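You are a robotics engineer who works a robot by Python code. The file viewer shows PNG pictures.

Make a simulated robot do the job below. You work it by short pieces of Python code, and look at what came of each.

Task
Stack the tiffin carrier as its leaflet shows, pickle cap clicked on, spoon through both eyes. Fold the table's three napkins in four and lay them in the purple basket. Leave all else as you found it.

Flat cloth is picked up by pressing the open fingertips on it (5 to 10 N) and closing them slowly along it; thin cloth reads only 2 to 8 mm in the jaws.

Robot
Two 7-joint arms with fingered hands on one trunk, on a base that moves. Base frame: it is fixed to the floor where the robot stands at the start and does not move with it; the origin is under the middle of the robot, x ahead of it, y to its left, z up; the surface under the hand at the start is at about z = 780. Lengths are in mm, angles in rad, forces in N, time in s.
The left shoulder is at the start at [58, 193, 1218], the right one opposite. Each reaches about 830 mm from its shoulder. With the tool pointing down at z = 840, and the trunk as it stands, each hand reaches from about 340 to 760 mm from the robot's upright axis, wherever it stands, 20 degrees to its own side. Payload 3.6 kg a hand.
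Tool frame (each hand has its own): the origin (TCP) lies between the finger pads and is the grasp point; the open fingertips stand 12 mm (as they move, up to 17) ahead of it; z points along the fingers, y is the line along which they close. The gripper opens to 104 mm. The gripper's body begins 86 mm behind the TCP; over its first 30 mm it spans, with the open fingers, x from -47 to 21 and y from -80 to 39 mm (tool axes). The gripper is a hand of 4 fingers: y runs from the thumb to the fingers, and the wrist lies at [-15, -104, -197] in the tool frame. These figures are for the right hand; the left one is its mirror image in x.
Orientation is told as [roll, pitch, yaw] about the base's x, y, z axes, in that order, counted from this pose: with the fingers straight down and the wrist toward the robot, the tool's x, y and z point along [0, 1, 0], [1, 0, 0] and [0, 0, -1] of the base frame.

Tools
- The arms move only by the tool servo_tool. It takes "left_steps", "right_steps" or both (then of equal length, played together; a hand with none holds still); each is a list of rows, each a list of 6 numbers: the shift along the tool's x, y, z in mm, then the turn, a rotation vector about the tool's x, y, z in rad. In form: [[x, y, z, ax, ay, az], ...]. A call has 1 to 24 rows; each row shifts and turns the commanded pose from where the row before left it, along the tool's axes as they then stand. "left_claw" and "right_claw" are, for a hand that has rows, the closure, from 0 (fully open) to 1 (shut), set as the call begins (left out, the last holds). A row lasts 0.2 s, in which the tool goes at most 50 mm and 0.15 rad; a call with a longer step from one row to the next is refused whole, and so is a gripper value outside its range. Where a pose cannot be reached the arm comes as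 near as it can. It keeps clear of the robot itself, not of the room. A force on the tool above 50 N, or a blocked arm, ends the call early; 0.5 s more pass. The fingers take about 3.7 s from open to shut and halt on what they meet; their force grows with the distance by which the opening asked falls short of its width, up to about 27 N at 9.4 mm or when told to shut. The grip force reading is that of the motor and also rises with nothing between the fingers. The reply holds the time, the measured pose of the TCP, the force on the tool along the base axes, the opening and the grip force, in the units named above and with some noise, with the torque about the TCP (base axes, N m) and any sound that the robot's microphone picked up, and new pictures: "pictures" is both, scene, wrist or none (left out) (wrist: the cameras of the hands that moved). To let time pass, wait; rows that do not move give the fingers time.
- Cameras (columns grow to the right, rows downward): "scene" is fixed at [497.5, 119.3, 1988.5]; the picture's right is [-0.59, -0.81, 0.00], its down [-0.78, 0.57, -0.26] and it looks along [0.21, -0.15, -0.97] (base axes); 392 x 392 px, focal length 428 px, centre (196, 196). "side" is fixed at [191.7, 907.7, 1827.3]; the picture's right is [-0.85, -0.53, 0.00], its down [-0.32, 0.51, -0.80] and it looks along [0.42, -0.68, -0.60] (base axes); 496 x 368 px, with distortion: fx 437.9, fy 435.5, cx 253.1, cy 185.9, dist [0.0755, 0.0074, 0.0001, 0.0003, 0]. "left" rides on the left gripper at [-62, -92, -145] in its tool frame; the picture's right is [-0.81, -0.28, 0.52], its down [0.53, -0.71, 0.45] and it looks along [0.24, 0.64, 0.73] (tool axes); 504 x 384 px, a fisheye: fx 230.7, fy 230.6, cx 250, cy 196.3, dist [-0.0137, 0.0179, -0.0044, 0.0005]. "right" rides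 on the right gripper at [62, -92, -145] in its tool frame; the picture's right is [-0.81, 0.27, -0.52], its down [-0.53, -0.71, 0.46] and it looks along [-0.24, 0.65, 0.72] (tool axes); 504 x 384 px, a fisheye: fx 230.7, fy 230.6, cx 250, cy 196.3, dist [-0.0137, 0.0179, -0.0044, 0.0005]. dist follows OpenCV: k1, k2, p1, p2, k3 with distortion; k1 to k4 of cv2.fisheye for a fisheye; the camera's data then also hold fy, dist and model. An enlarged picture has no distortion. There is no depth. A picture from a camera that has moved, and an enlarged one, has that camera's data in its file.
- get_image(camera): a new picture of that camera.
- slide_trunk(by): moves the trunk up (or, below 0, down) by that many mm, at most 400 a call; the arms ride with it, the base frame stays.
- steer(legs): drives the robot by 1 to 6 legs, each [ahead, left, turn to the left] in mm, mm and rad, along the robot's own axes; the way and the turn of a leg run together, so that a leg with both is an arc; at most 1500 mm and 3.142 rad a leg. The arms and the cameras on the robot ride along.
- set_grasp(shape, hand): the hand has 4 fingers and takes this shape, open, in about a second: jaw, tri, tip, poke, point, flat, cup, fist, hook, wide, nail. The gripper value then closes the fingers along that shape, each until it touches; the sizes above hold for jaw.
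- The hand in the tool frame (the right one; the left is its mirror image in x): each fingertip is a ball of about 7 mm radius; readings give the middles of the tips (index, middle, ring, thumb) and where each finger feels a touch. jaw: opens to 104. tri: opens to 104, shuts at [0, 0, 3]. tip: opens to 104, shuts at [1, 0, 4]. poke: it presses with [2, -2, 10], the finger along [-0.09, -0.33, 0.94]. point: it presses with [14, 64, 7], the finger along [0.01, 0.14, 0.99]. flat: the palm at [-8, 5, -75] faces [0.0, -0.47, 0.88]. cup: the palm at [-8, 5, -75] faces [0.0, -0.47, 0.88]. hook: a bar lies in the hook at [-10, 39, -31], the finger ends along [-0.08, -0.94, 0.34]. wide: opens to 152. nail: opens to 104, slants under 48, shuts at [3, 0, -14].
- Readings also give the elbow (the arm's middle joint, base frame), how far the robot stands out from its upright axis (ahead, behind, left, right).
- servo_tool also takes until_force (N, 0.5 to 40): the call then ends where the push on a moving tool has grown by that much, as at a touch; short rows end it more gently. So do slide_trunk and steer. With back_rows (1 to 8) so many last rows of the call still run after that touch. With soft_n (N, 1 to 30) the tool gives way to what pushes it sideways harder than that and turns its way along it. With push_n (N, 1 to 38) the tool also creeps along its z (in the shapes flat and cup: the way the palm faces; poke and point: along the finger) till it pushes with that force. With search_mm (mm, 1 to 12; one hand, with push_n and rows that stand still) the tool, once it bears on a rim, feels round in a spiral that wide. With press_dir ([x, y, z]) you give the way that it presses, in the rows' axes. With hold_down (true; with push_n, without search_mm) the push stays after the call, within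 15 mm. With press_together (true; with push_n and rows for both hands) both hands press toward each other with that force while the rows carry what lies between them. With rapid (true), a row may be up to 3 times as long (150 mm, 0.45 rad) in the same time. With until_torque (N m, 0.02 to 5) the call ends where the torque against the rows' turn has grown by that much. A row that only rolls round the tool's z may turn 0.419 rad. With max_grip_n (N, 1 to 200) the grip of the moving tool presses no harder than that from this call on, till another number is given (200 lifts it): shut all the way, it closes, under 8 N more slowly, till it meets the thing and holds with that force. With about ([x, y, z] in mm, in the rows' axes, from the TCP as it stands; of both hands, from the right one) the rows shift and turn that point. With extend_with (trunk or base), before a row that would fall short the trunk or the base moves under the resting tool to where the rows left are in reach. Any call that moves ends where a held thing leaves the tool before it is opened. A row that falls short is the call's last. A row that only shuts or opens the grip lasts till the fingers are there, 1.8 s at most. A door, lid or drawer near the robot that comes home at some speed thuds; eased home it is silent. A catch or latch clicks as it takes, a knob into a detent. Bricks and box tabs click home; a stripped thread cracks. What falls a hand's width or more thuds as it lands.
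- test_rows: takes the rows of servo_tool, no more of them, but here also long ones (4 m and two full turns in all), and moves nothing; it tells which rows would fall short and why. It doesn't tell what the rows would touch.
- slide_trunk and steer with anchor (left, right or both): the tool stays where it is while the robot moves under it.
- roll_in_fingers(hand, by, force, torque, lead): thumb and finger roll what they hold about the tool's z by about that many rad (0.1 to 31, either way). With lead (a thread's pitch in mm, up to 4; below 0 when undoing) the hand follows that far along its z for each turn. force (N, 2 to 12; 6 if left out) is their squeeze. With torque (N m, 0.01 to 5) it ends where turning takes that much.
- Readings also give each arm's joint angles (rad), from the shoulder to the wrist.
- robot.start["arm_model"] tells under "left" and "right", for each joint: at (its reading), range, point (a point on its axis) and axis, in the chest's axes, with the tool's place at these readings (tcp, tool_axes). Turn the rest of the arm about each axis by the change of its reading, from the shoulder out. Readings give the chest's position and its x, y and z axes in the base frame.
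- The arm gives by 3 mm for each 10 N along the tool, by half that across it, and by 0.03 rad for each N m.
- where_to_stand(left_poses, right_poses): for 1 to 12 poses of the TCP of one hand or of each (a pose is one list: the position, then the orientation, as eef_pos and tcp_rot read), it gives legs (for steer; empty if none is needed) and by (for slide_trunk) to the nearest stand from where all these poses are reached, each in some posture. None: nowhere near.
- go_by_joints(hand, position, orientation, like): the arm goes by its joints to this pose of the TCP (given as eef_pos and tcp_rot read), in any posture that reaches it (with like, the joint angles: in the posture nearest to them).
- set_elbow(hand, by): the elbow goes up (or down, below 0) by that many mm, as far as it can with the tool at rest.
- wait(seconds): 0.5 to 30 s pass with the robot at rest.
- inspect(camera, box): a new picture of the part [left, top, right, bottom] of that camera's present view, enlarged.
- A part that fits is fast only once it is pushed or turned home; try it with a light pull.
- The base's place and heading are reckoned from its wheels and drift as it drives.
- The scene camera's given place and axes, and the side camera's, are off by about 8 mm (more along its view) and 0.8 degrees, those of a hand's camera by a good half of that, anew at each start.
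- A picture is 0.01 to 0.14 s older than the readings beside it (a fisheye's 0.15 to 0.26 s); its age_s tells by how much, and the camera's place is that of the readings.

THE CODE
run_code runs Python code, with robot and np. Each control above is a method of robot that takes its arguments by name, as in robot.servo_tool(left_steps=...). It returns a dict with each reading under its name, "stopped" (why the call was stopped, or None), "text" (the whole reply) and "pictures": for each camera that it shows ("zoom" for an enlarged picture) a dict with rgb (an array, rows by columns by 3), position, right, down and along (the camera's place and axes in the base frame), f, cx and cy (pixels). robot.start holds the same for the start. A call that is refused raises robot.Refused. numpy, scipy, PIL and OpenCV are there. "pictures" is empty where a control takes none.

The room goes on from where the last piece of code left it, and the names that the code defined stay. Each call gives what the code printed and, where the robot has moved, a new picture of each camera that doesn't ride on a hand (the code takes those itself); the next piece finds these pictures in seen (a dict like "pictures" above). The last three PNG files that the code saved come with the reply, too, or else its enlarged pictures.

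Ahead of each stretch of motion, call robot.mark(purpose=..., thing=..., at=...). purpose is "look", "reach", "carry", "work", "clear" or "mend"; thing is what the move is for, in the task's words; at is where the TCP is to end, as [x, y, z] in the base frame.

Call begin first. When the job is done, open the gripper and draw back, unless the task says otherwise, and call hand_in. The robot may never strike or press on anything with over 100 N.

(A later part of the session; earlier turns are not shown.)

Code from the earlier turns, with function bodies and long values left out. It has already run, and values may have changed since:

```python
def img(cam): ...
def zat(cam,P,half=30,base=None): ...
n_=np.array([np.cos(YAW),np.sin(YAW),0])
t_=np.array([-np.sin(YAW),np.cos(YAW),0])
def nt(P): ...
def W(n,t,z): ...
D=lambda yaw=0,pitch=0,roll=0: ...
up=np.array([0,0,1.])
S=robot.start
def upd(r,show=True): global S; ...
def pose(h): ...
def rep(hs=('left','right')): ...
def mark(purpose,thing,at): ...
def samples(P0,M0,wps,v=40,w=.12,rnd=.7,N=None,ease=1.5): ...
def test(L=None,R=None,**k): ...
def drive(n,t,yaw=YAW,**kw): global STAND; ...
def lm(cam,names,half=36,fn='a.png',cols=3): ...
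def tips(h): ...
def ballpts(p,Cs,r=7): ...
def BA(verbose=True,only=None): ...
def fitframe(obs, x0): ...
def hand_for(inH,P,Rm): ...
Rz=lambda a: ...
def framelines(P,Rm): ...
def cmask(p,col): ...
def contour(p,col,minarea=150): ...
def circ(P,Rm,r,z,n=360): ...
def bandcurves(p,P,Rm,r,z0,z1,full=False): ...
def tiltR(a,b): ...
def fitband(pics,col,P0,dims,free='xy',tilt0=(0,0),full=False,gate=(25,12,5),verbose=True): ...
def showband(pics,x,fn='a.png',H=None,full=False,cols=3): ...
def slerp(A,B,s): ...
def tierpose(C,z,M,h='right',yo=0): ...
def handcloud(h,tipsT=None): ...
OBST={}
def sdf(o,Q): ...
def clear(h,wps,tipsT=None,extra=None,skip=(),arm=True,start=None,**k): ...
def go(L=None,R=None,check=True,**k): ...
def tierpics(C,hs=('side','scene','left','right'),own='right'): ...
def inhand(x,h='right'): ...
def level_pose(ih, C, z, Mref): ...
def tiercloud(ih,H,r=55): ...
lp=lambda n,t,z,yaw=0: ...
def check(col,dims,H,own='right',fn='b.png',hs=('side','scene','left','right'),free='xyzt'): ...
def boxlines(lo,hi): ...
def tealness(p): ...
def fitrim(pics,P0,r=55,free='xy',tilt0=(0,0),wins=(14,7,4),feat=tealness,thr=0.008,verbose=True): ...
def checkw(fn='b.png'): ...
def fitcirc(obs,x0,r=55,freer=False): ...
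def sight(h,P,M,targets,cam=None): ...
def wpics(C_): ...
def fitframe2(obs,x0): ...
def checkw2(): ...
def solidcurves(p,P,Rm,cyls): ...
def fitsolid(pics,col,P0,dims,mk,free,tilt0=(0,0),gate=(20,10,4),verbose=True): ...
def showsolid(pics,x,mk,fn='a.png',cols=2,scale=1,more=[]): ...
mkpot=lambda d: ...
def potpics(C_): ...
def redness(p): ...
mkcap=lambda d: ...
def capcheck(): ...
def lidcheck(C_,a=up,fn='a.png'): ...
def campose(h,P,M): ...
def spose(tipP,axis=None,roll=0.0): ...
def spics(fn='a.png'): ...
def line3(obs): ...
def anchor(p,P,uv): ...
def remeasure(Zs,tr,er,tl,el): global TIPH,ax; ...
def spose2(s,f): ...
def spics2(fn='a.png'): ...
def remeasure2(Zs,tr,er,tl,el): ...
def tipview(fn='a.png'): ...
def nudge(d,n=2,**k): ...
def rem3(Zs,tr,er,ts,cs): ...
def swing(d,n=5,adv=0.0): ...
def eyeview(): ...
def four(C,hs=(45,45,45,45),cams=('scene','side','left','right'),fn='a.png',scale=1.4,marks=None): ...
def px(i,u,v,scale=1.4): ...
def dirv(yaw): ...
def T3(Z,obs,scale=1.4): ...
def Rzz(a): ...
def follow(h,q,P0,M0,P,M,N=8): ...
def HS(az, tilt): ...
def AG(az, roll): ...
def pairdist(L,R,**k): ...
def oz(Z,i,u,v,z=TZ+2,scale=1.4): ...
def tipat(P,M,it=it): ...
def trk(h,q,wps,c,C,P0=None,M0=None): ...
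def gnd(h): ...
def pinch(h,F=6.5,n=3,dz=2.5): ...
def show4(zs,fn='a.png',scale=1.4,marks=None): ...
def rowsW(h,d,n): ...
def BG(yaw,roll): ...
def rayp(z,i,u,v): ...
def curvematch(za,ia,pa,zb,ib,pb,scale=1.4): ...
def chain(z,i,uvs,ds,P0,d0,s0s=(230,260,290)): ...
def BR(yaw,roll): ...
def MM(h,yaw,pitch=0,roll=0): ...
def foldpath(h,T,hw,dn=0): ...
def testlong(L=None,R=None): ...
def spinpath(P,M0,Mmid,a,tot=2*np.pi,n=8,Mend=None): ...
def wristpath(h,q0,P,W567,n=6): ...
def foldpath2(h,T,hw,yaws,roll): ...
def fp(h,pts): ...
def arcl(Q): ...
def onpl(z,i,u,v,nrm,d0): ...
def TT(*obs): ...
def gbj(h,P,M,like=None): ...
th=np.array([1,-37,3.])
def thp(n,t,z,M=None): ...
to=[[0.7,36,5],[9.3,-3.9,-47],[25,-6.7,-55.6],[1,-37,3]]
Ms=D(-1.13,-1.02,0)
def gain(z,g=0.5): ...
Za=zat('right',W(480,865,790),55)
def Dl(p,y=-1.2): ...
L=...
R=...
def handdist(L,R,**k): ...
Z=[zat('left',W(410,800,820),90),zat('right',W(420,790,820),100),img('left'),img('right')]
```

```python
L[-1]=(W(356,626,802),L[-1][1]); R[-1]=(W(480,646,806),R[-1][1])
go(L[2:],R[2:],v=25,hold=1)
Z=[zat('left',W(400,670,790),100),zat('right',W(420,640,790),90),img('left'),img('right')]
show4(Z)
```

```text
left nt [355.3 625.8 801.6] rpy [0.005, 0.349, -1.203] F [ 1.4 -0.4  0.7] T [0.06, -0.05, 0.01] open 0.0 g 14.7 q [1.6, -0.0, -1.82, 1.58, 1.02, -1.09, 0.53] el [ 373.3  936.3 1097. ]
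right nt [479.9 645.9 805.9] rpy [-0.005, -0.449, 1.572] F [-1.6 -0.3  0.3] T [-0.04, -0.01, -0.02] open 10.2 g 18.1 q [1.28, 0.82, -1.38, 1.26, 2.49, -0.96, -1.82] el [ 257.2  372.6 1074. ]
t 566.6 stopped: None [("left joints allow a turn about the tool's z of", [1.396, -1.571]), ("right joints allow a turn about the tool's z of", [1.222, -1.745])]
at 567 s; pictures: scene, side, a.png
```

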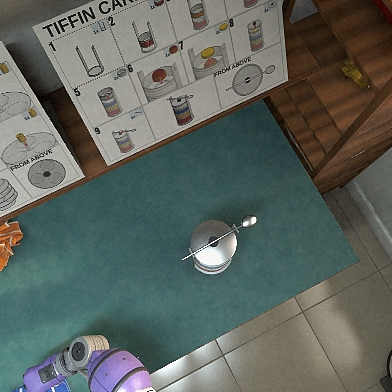

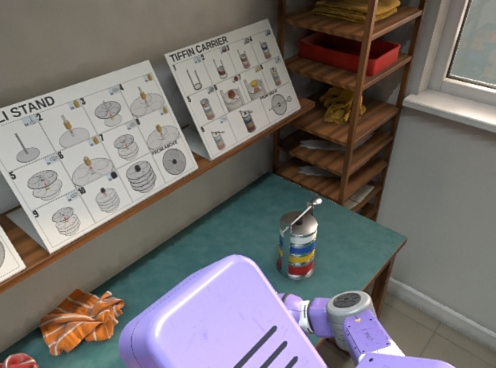

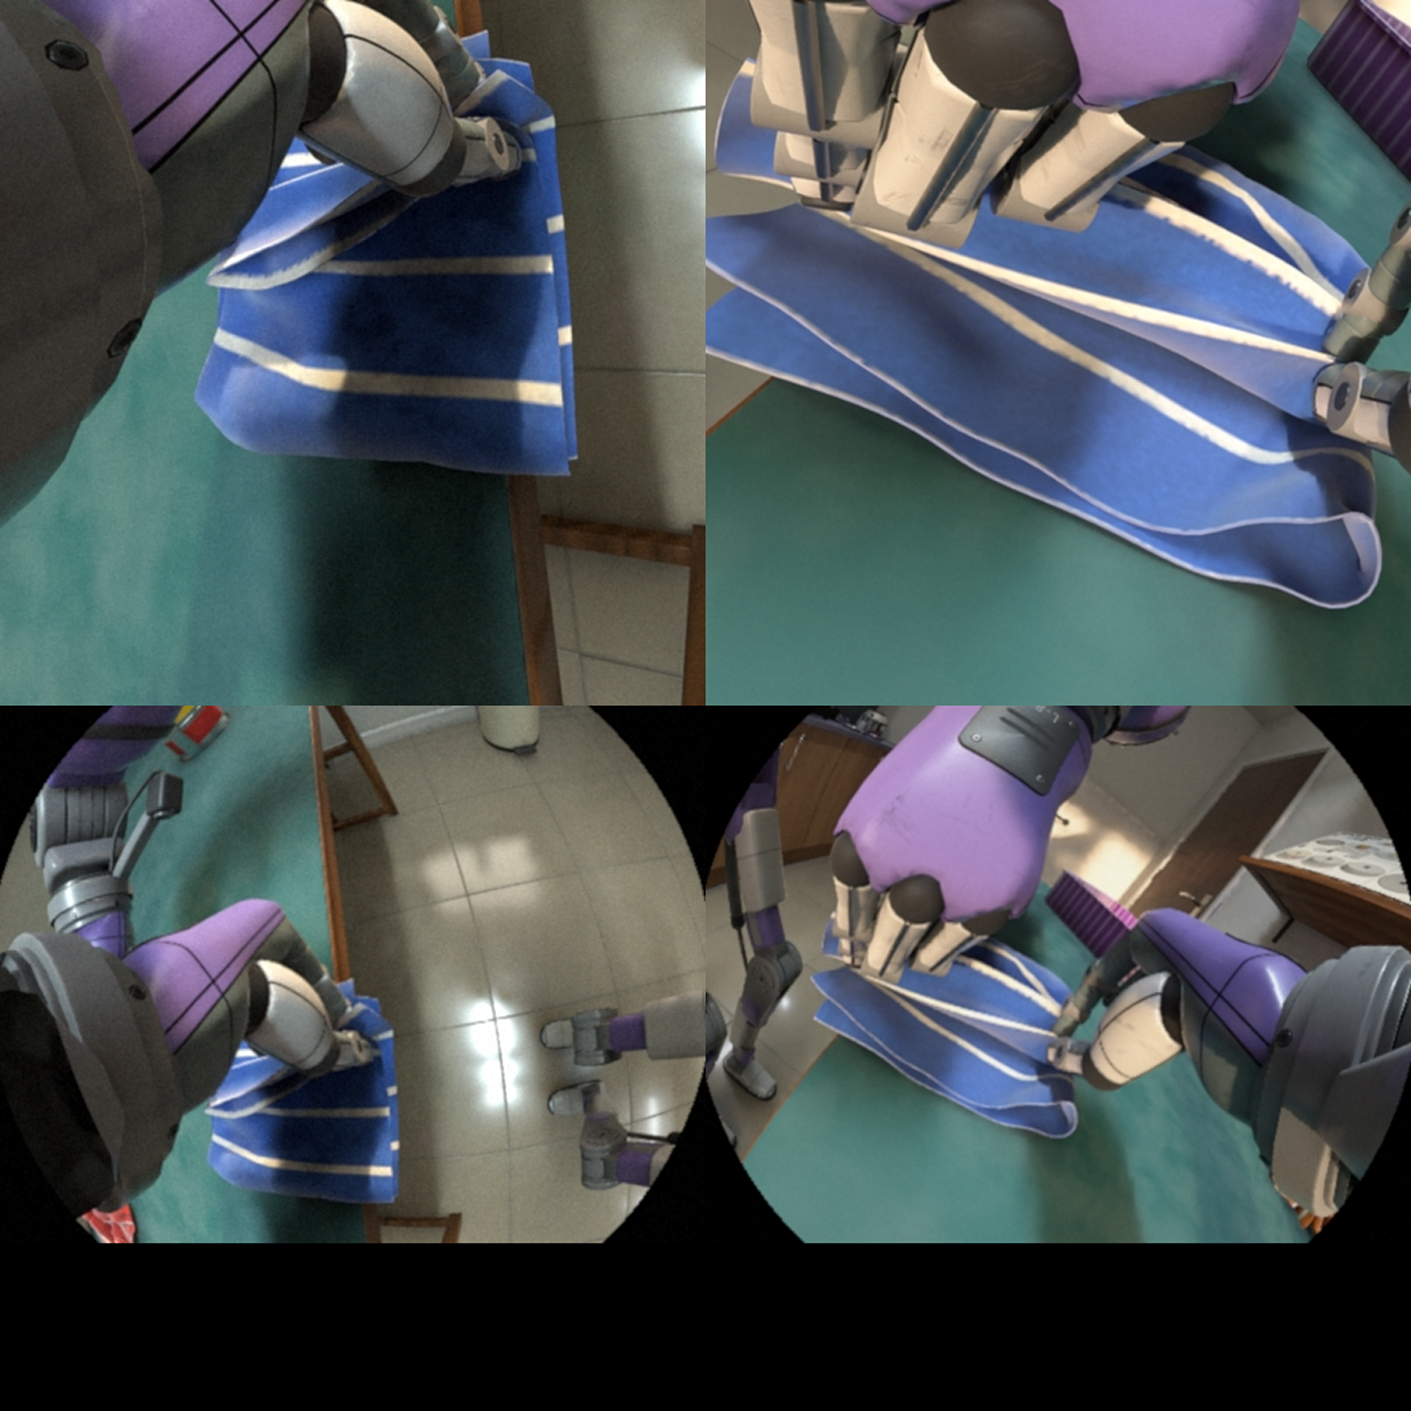

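```python
for nm,uv,z in [('s2 hem',(550,265),786),('s2 mid',(330,267),790),('s3 hem',(560,394),790),('s3 mid',(320,380),792),('s3 far',(220,337),795),('fold hem',(568,474),786),('fold mid',(300,455),792),('fold far',(198,400),795),('low corner top',(529,64),783),('low corner',(487,31),768),('top s7',(553,122),780),('top s6',(562,222),775),('top s5',(570,333),775)]:
    print(nm,nt(oz(Z,0,*uv,z=z)).round())
for uv in [(770,378),(1000,478),(1200,568),(1330,605)]: print(nt(oz(Z,1,*uv,z=780)).round())
print(nt(Z[0]['position']))
```

```text
s2 hem [343. 677. 786.]
s2 mid [436. 674. 790.]
s3 hem [345. 716. 790.]
s3 mid [442. 715. 792.]
s3 far [492. 699. 795.]
fold hem [347. 742. 786.]
fold mid [453. 742. 792.]
fold far [505. 724. 795.]
low corner top [342. 605. 783.]
low corner [363. 585. 768.]
top s7 [336. 628. 780.]
top s6 [340. 665. 775.]
top s5 [343. 703. 775.]
[372. 589. 780.]
[414. 591. 780.]
[458. 593. 780.]
[491. 599. 780.]
[280.6 638.  979.4]
at 567 s; pictures: none, as the robot has not moved
```

```python
PL,ML=pose('left'); PR,MR=pose('right')
L=[(PL-7*t_,ML)]; R=[(PR-7*t_+2*up,MR)]
L2=[(PL-24*t_+10*up,ML),(PL-35*t_+50*up-10*n_,Dl(0.2))]; R2=[(PR-35*t_+10*up,MR),(PR-75*t_+45*up,MR)]
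handdist(L+L2,R+R2,v=15); test(L+L2,R+R2,v=15)
mark('clear','blue napkin',L2[-1][0])
go(L,R,lc=1-20/104,rc=1-24/104,N=4,hold=1,show=False)
go(L2,R2,v=15,hold=2)
Z=[zat('left',W(420,665,790),90),zat('right',W(420,660,790),80),img('left'),img('right')]
show4(Z)
```

```text
hand gap [42, 42, 41, 43, 46, 51, 57, 59]
8 rows every row is in reach
left fingertips at the last pose, as now bent (base frame): [[434.0, 527.0, 847.0], [447.0, 521.0, 910.0], [462.0, 525.0, 917.0], [434.0, 541.0, 850.0]]
right fingertips at the last pose, as now bent (base frame): [[562.0, 495.0, 853.0], [568.0, 458.0, 903.0], [584.0, 451.0, 908.0], [562.0, 482.0, 848.0]]
left nt [346.3 590.7 851.5] rpy [0.003, 0.199, -1.201] F [-0.2 -0.4  0.4] T [0.05, -0.04, 0.0] open 21.0 g 0.1 q [1.54, 0.01, -1.66, 1.72, 0.88, -1.17, 0.58] el [ 368.7  939.7 1084. ]
right nt [480.  570.4 851. ] rpy [-0.007, -0.449, 1.572] F [0.3 0.1 0.5] T [-0.09, 0.03, 0.03] open 24.5 g 0.0 q [1.32, 0.97, -1.32, 1.26, 2.52, -1.14, -1.82] el [ 236.8  340.2 1103. ]
t 570.5 stopped: None [('left_mean force', [-0.26, -0.47, 0.58]), ('right_mean force', [0.28, 0.13, 0.62]), ("left joints allow a turn about the tool's z of", [1.571, -1.396]), ("right joints allow a turn about the tool's z of", [1.047, -1.745])]
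at 571 s; pictures: scene, side, a.png
```

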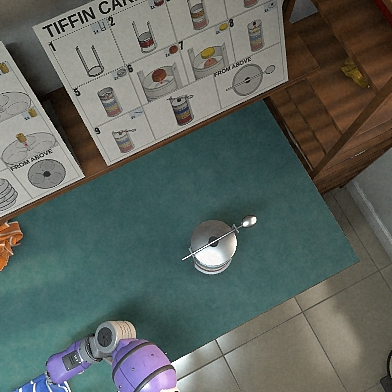

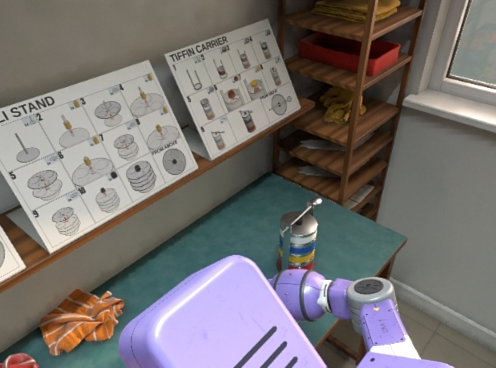

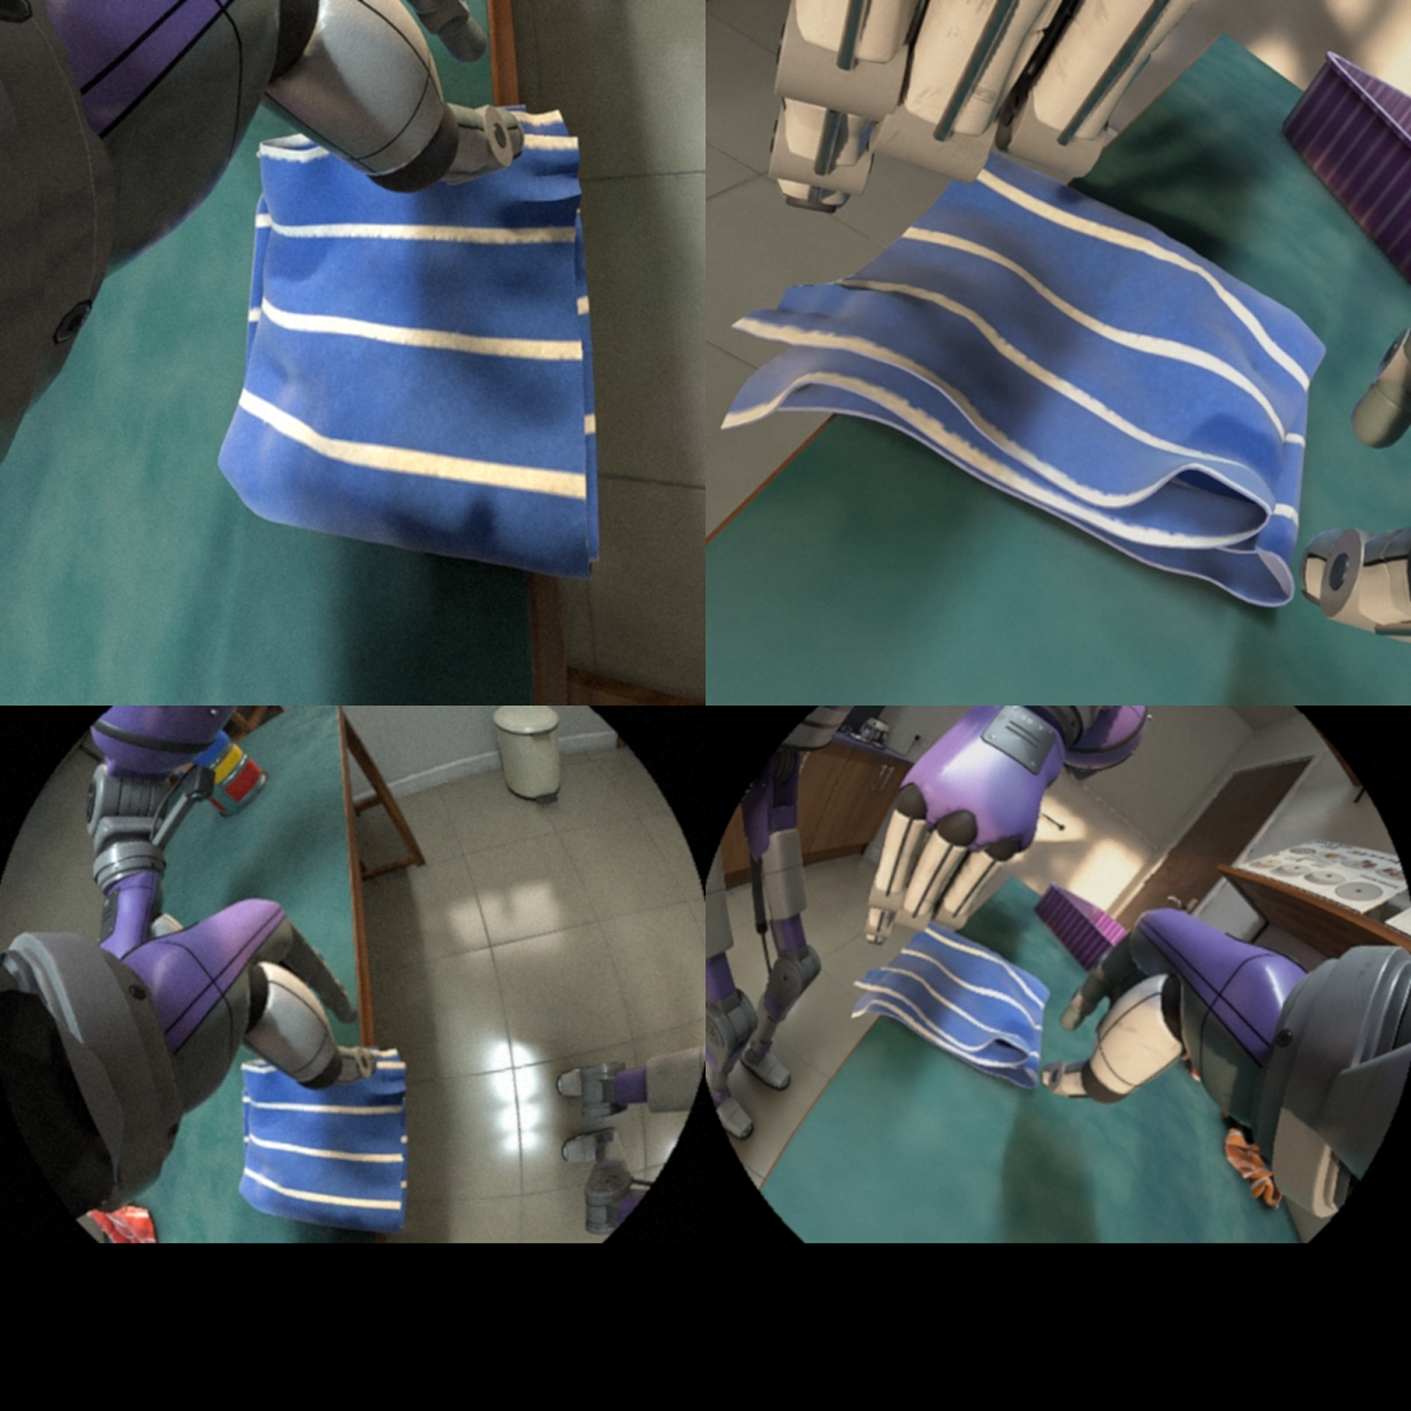

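```python
print([nt(oz(Z,0,u,v,z=z)).round().tolist() for u,v,z in [(592,575,784),(530,570,790),(220,462,797),(262,150,800),(577,138,785),(560,112,775),(525,106,768)]])
Msr=D(1.13,-1.02,0); thr=np.array([-1,-37,3.]); tor=[[-x,y,z] for x,y,z in to]
def thr_(n,t,z,M=None): M=Msr if M is None else M; return (W(n,t,z)-M@thr,M)
L=[(W(335,700,850),Dl(-0.45)),(W(335,765,815),Dl(-0.9,-1.15)),thp(352,785,748)]
R=[(W(400,550,845),D(1.3,-0.7,0)),(W(345,548,810),D(1.15,-0.95,0)),thr_(352,548,748)]
clear('left',L,tipsT=to,v=30); clear('right',R,tipsT=tor,v=30); handdist(L,R,v=30); test(L,R,v=30)
mark('reach','blue napkin',L[-1][0])
go(L,R,lc=1-56/104,rc=1-56/104,v=30,hold=1)
Z=[gain(zat('left',W(360,735,770),45)),gain(zat('right',W(360,595,770),45)),gain(img('left')),gain(img('right'))]
show4(Z)
```

```text
[[347.0, 743.0, 784.0], [366.0, 742.0, 790.0], [504.0, 724.0, 797.0], [488.0, 597.0, 800.0], [335.0, 605.0, 785.0], [344.0, 593.0, 775.0], [363.0, 588.0, 768.0]]
left 13 rows; clearances {'table': (11, 12, 24)} max q4 2.18 ikerr 0.0
right 9 rows; clearances {'table': (11, 8, 24)} max q4 1.53 ikerr 0.0
hand gap [58, 62, 62, 72, 88, 103, 116, 129, 144, 159, 168, 166, 165]
13 rows every row is in reach
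left fingertips at the last pose, as now bent (base frame): [[480.0, 691.0, 793.0], [474.0, 746.0, 803.0], [487.0, 758.0, 804.0], [475.0, 710.0, 764.0]]
right fingertips at the last pose, as now bent (base frame): [[451.0, 512.0, 796.0], [427.0, 461.0, 802.0], [435.0, 444.0, 804.0], [439.0, 494.0, 762.0]]
left nt [357.4 770.1 781.4] rpy [-0.009, -1.021, -1.121] F [ 0.9  1.2 -0.4] T [-0.06, 0.0, -0.21] open 55.0 g 0.1 q [0.39, 0.63, -0.86, 1.55, -0.18, 0.69, 0.54] el [ 106.5 1135.7  954. ]
right nt [357.4 564.4 780.7] rpy [0.007, -1.025, 1.125] F [-0.2 -0.3  0.4] T [-0.07, 0.03, -0.01] open 55.5 g 0.0 q [0.23, 0.74, -0.32, 1.23, 2.72, -1.3, -2.28] el [ 60.7 381.4 983. ]
t 573.6 stopped: None [("left joints allow a turn about the tool's z of", [3.491, -1.396]), ("right joints allow a turn about the tool's z of", [2.094, -1.396])]
at 574 s; pictures: scene, side, a.png
```

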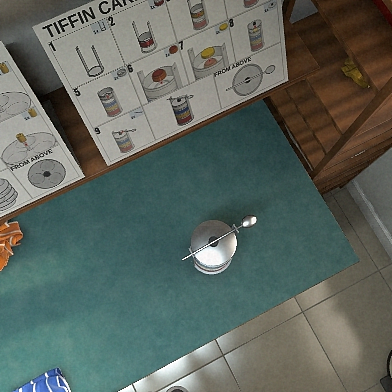

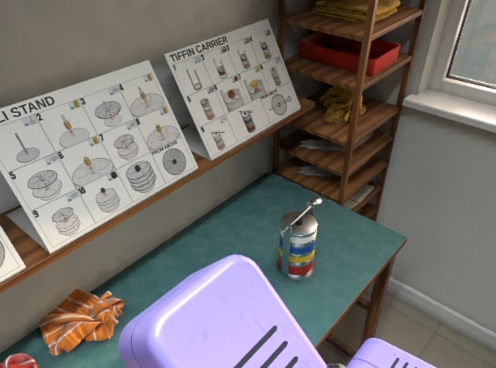

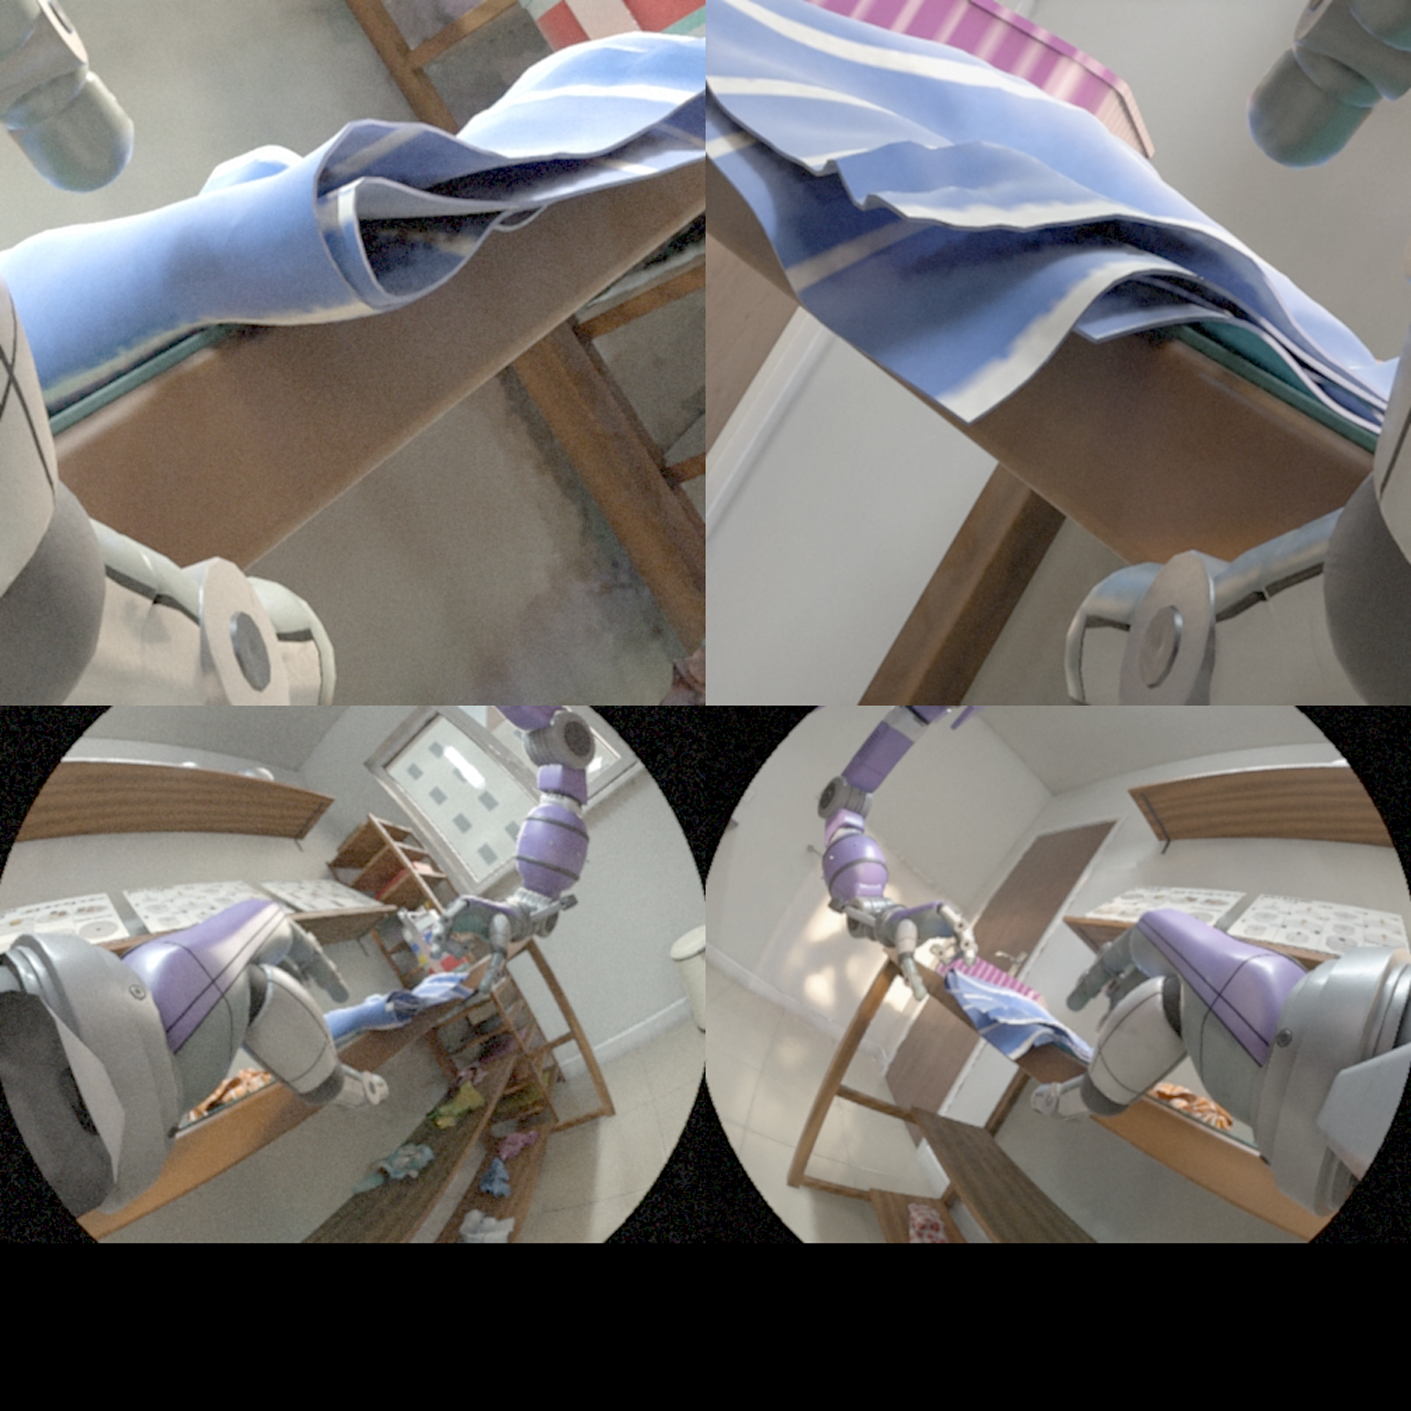

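```python
for nm,uv,ts in [('L1 corner',(1095,338),(585,589,593)),('L1 at edge',(1185,320),(588,)),('L1 hem',(1075,325),(595,600)),('L3 corner',(968,420),(590,594,598)),('L4',(865,205),(600,605))]:
    print(nm,[nt(onpl(Z[1],1,*uv,t_,t)).round(1).tolist() for t in ts])
for nm,uv,ts in [('outer low',(370,315),(738,742)),('outer at edge',(215,322),(742,)),('outer side',(320,200),(742,)),('outer top',(350,122),(735,)),('low hem',(440,285),(720,725,730)),('low hem2',(495,232),(700,710))]:
    print(nm,[nt(onpl(Z[0],0,*uv,t_,t)).round(1).tolist() for t in ts])
print('edge',[nt(onpl(Z[0],0,u,v,up,752)).round(1).tolist() for u,v in [(250,568),(700,215)]],nt(onpl(Z[1],1,1400,462,n_,371)),nt(onpl(Z[1],1,1130,557,n_,371)),nt(onpl(Z[0],0,60,445,n_,371)),nt(onpl(Z[0],0,250,568,n_,371)))
```

```text
L1 corner [[355.5, 585.0, 770.9], [359.2, 589.0, 770.8], [362.8, 593.0, 770.6]]
L1 at edge [[370.2, 588.0, 778.3]]
L1 hem [[360.5, 595.0, 770.8], [365.0, 600.0, 770.6]]
L3 corner [[348.9, 590.0, 755.2], [352.3, 594.0, 754.7], [355.7, 598.0, 754.1]]
L4 [[327.2, 600.0, 770.9], [330.5, 605.0, 770.7]]
outer low [[351.1, 738.0, 770.4], [348.0, 742.0, 770.6]]
outer at edge [[370.7, 742.0, 779.4]]
outer side [[345.5, 742.0, 785.7]]
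outer top [[340.5, 735.0, 792.2]]
low hem [[352.2, 720.0, 768.5], [348.7, 725.0, 768.8], [345.2, 730.0, 769.1]]
low hem2 [[353.2, 700.0, 770.3], [346.8, 710.0, 770.7]]
edge [[369.1, 760.5, 752.0], [363.7, 622.3, 752.0]] [371.  548.6 776.4] [371.  577.1 750.5] [371.  775.7 776.2] [371.  758.6 751.7]
at 574 s; pictures: none, as the robot has not moved
```

```python
import inspect as _i
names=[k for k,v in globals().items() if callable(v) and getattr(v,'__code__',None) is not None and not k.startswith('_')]
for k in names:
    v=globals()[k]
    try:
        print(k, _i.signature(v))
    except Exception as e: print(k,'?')
rep()
```

```text
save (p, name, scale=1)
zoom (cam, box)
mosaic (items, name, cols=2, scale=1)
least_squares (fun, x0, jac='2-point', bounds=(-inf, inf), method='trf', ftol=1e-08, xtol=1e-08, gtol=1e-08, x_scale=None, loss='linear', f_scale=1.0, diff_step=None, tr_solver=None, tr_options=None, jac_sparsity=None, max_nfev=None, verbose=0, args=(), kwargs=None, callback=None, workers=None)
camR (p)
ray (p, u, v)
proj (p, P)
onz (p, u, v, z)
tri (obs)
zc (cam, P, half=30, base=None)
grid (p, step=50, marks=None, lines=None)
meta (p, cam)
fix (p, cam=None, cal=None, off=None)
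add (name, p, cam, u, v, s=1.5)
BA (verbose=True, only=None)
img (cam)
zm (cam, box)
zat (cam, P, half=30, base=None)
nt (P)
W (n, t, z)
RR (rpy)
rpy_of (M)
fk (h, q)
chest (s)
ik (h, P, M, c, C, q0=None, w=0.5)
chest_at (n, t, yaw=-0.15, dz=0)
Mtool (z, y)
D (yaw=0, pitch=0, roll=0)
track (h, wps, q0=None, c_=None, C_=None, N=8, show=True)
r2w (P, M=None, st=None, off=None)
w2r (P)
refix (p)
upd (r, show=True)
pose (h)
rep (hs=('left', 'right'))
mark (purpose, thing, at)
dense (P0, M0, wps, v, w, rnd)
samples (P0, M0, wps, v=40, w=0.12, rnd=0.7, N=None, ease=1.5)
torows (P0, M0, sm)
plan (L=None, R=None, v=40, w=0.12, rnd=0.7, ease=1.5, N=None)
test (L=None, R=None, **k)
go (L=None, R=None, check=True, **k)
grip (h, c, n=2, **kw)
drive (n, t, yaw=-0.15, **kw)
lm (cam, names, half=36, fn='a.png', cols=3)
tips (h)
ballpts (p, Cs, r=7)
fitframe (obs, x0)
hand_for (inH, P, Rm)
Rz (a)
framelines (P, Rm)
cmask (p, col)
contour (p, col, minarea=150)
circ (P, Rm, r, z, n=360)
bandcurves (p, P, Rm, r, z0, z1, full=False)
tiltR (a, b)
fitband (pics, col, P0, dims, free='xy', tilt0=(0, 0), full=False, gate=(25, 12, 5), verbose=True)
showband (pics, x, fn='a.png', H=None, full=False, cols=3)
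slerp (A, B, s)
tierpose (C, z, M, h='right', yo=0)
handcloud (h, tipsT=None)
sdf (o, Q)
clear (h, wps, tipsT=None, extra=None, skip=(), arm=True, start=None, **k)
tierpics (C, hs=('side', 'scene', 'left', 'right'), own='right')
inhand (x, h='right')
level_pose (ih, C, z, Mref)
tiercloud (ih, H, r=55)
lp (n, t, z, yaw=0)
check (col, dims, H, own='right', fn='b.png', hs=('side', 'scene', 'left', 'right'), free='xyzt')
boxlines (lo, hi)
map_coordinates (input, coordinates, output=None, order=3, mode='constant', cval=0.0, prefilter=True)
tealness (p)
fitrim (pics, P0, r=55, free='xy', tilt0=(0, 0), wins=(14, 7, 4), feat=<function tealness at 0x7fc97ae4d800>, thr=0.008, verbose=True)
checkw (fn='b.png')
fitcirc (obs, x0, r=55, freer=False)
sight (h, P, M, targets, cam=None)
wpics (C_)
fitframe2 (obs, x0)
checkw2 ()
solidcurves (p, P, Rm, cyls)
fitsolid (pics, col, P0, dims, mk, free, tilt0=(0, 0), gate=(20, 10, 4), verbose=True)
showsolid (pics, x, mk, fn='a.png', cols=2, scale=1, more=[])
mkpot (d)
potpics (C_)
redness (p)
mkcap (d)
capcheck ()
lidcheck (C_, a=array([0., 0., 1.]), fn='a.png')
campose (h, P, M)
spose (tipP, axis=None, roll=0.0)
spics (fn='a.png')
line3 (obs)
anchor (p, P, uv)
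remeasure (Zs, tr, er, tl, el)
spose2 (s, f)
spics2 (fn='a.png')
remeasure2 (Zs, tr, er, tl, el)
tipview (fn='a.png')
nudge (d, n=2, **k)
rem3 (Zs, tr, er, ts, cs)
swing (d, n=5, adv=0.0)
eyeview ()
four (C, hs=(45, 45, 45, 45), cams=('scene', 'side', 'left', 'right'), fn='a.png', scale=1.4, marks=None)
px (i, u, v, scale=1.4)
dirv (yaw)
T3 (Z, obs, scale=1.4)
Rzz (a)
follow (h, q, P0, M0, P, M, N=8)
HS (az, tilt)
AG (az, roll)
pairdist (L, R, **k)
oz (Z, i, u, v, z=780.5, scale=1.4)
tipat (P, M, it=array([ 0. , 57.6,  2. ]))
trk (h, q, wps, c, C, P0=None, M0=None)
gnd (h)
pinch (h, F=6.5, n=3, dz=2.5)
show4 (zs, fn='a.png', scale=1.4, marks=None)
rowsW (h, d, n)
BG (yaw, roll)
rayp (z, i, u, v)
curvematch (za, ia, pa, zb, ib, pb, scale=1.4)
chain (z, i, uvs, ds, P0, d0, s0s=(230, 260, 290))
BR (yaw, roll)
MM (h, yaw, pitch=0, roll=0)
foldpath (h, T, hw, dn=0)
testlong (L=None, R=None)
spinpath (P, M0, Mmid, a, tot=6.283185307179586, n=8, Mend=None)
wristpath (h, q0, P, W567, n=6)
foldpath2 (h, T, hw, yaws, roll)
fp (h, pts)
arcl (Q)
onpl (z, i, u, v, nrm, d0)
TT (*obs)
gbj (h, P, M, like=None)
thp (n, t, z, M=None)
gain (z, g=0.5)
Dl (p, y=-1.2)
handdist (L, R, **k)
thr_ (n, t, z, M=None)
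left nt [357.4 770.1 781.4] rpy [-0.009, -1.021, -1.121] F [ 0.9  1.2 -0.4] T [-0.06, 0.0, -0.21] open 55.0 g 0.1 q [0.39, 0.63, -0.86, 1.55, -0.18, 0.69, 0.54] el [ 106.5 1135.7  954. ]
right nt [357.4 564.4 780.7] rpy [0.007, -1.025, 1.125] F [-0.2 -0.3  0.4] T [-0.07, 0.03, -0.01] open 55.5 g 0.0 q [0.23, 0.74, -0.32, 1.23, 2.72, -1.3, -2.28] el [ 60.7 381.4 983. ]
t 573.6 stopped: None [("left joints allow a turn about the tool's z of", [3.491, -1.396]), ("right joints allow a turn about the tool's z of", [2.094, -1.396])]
at 574 s; pictures: none, as the robot has not moved
```

```python
from PIL import Image
ps=[img(c) for c in ('scene','side','left','right')]
im=Image.new('RGB',(1512,1176))
x=[(0,0),(756,0),(0,600),(756,600)]
for p,o in zip(ps,x):
    a=Image.fromarray(p['rgb']); a=a.resize((int(a.width*1.5),int(a.height*1.5)),Image.LANCZOS); im.paste(a,o)
im.save('a.png')
```

```text
at 574 s; pictures: a.png
```

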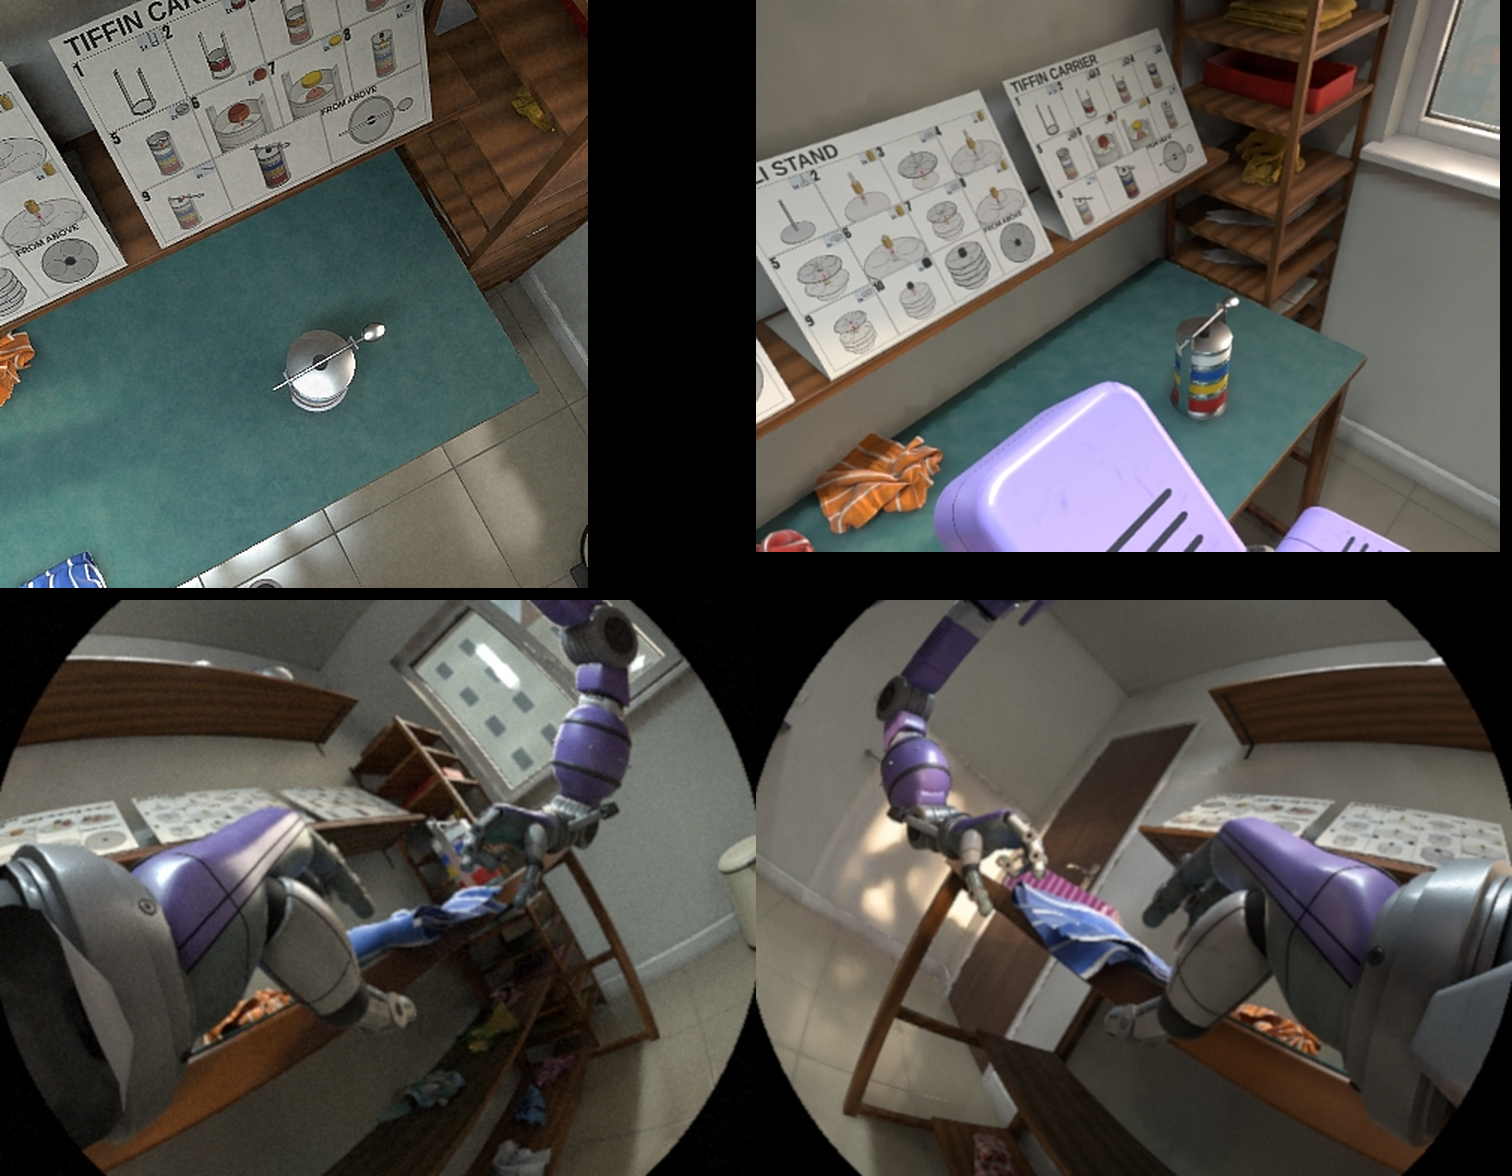

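```python
print(th,thr,to,tor)
print({k:v for k,v in OBST.items()})
Z=show4([gain(zat('left',W(355,670,770),60),0.7),gain(zat('right',W(355,650,770),70),0.7),gain(zat('left',W(355,600,770),28),0.7),gain(zat('right',W(355,610,765),35),0.7)])
```

```text
[  1. -37.   3.] [ -1. -37.   3.] [[0.7, 36, 5], [9.3, -3.9, -47], [25, -6.7, -55.6], [1, -37, 3]] [[-0.7, 36, 5], [-9.3, -3.9, -47], [-25, -6.7, -55.6], [-1, -37, 3]]
{'shelf': ('box', [795, -265, 1138], [1000, 2000, 1500]), 'wall': ('box', [992, -2000, 0], [1100, 3000, 2500]), 'rack': ('box', [632, -900, 0], [1000, -280, 2000]), 'table': ('box', [371.5, -261, 752], [992, 1253, 778.5]), 'upL': ('box', [571, 153, 778.5], [594, 157, 1002]), 'upR': ('box', [578, 35, 778.5], [601, 39, 1002]), 'stack': ('cyl', array([593.9,   7.3, 778.5]), 56, 778.5, 962), 'knob': ('cyl', array([593.9,   7.3, 778.5]), 13, 778.5, 980), 'spoon': ('box', [570, -22, 978], [610, 186, 992]), 'basket': ('cyl', array([751.4, 956.5, 778.5]), 150, 778.5, 850)}
at 574 s; pictures: a.png
```

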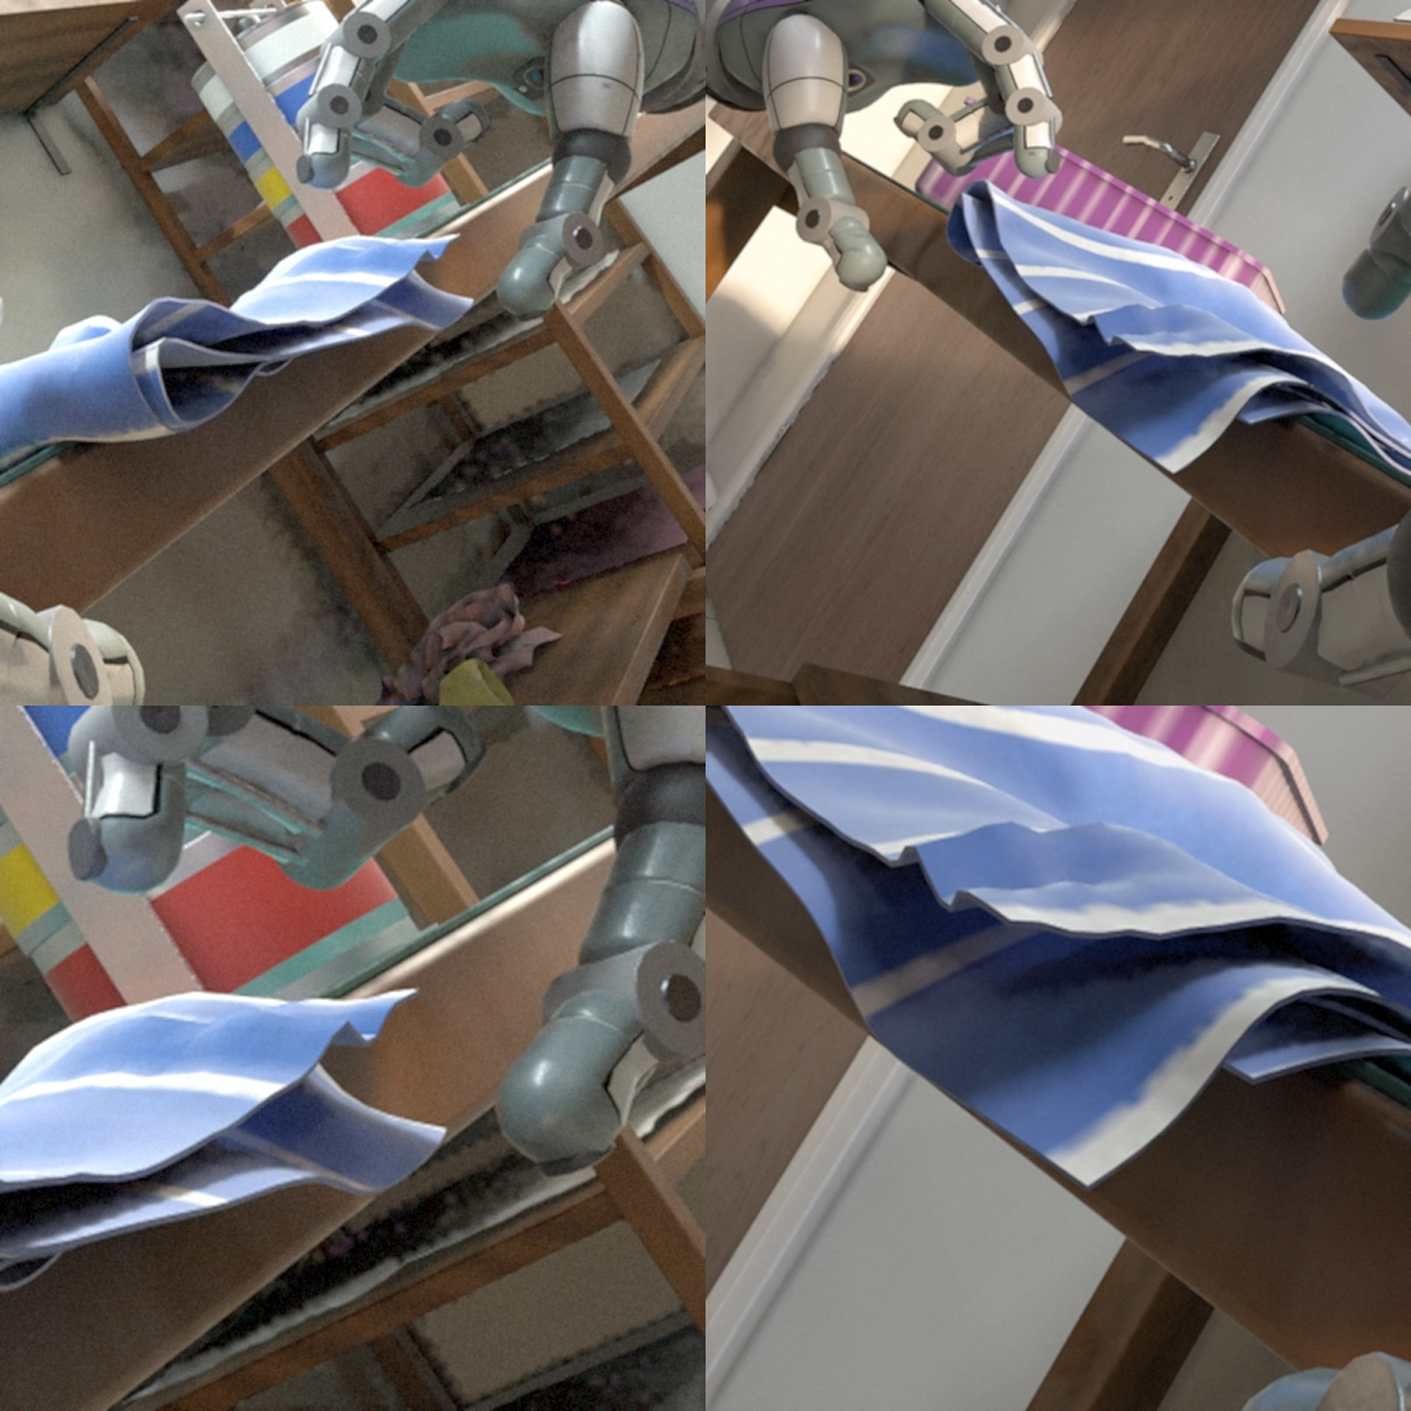

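```python
Lw=[(W(361,722,786),Ms)]
clear('left',Lw,v=15)
mark('reach','blue napkin',W(361,720,784))
go(L=Lw,v=15,show=False)
go(L=[(W(361,720,784),Ms)],lc=1.0,N=11,max_grip_n=15,show=False); rep(['left']); print(S['left_fingertips'],[ (k,v) for k,v in S.items() if 'touch' in k])
Z=show4([gain(zat('left',W(355,700,780),50),0.7),gain(zat('right',W(355,650,770),70),0.7),gain(zat('left',W(355,600,770),35),0.7),gain(zat('right',W(361,720,784),22),0.7)])
```

```text
left 5 rows; clearances {'table': (8, 4, 24)} max q4 1.56 ikerr 0.0
left nt [361.4 720.5 785.2] rpy [0.005, -1.016, -1.135] F [-0.7  0.9  2.4] T [-0.07, -0.02, -0.21] open 0.0 g 15.2 q [0.43, 0.53, -0.9, 1.56, -0.22, 0.58, 0.53] el [ 114.8 1107.6  939. ]
t 579.7 stopped: None [("left joints allow a turn about the tool's z of", [3.491, -1.222])]
[[-2.1, 7.2, 5.5], [9.3, -1.3, -58.8], [24.7, -4.2, -66.2], [0.9, -6.6, 5.2]] []
at 580 s; pictures: scene, side, a.png
```

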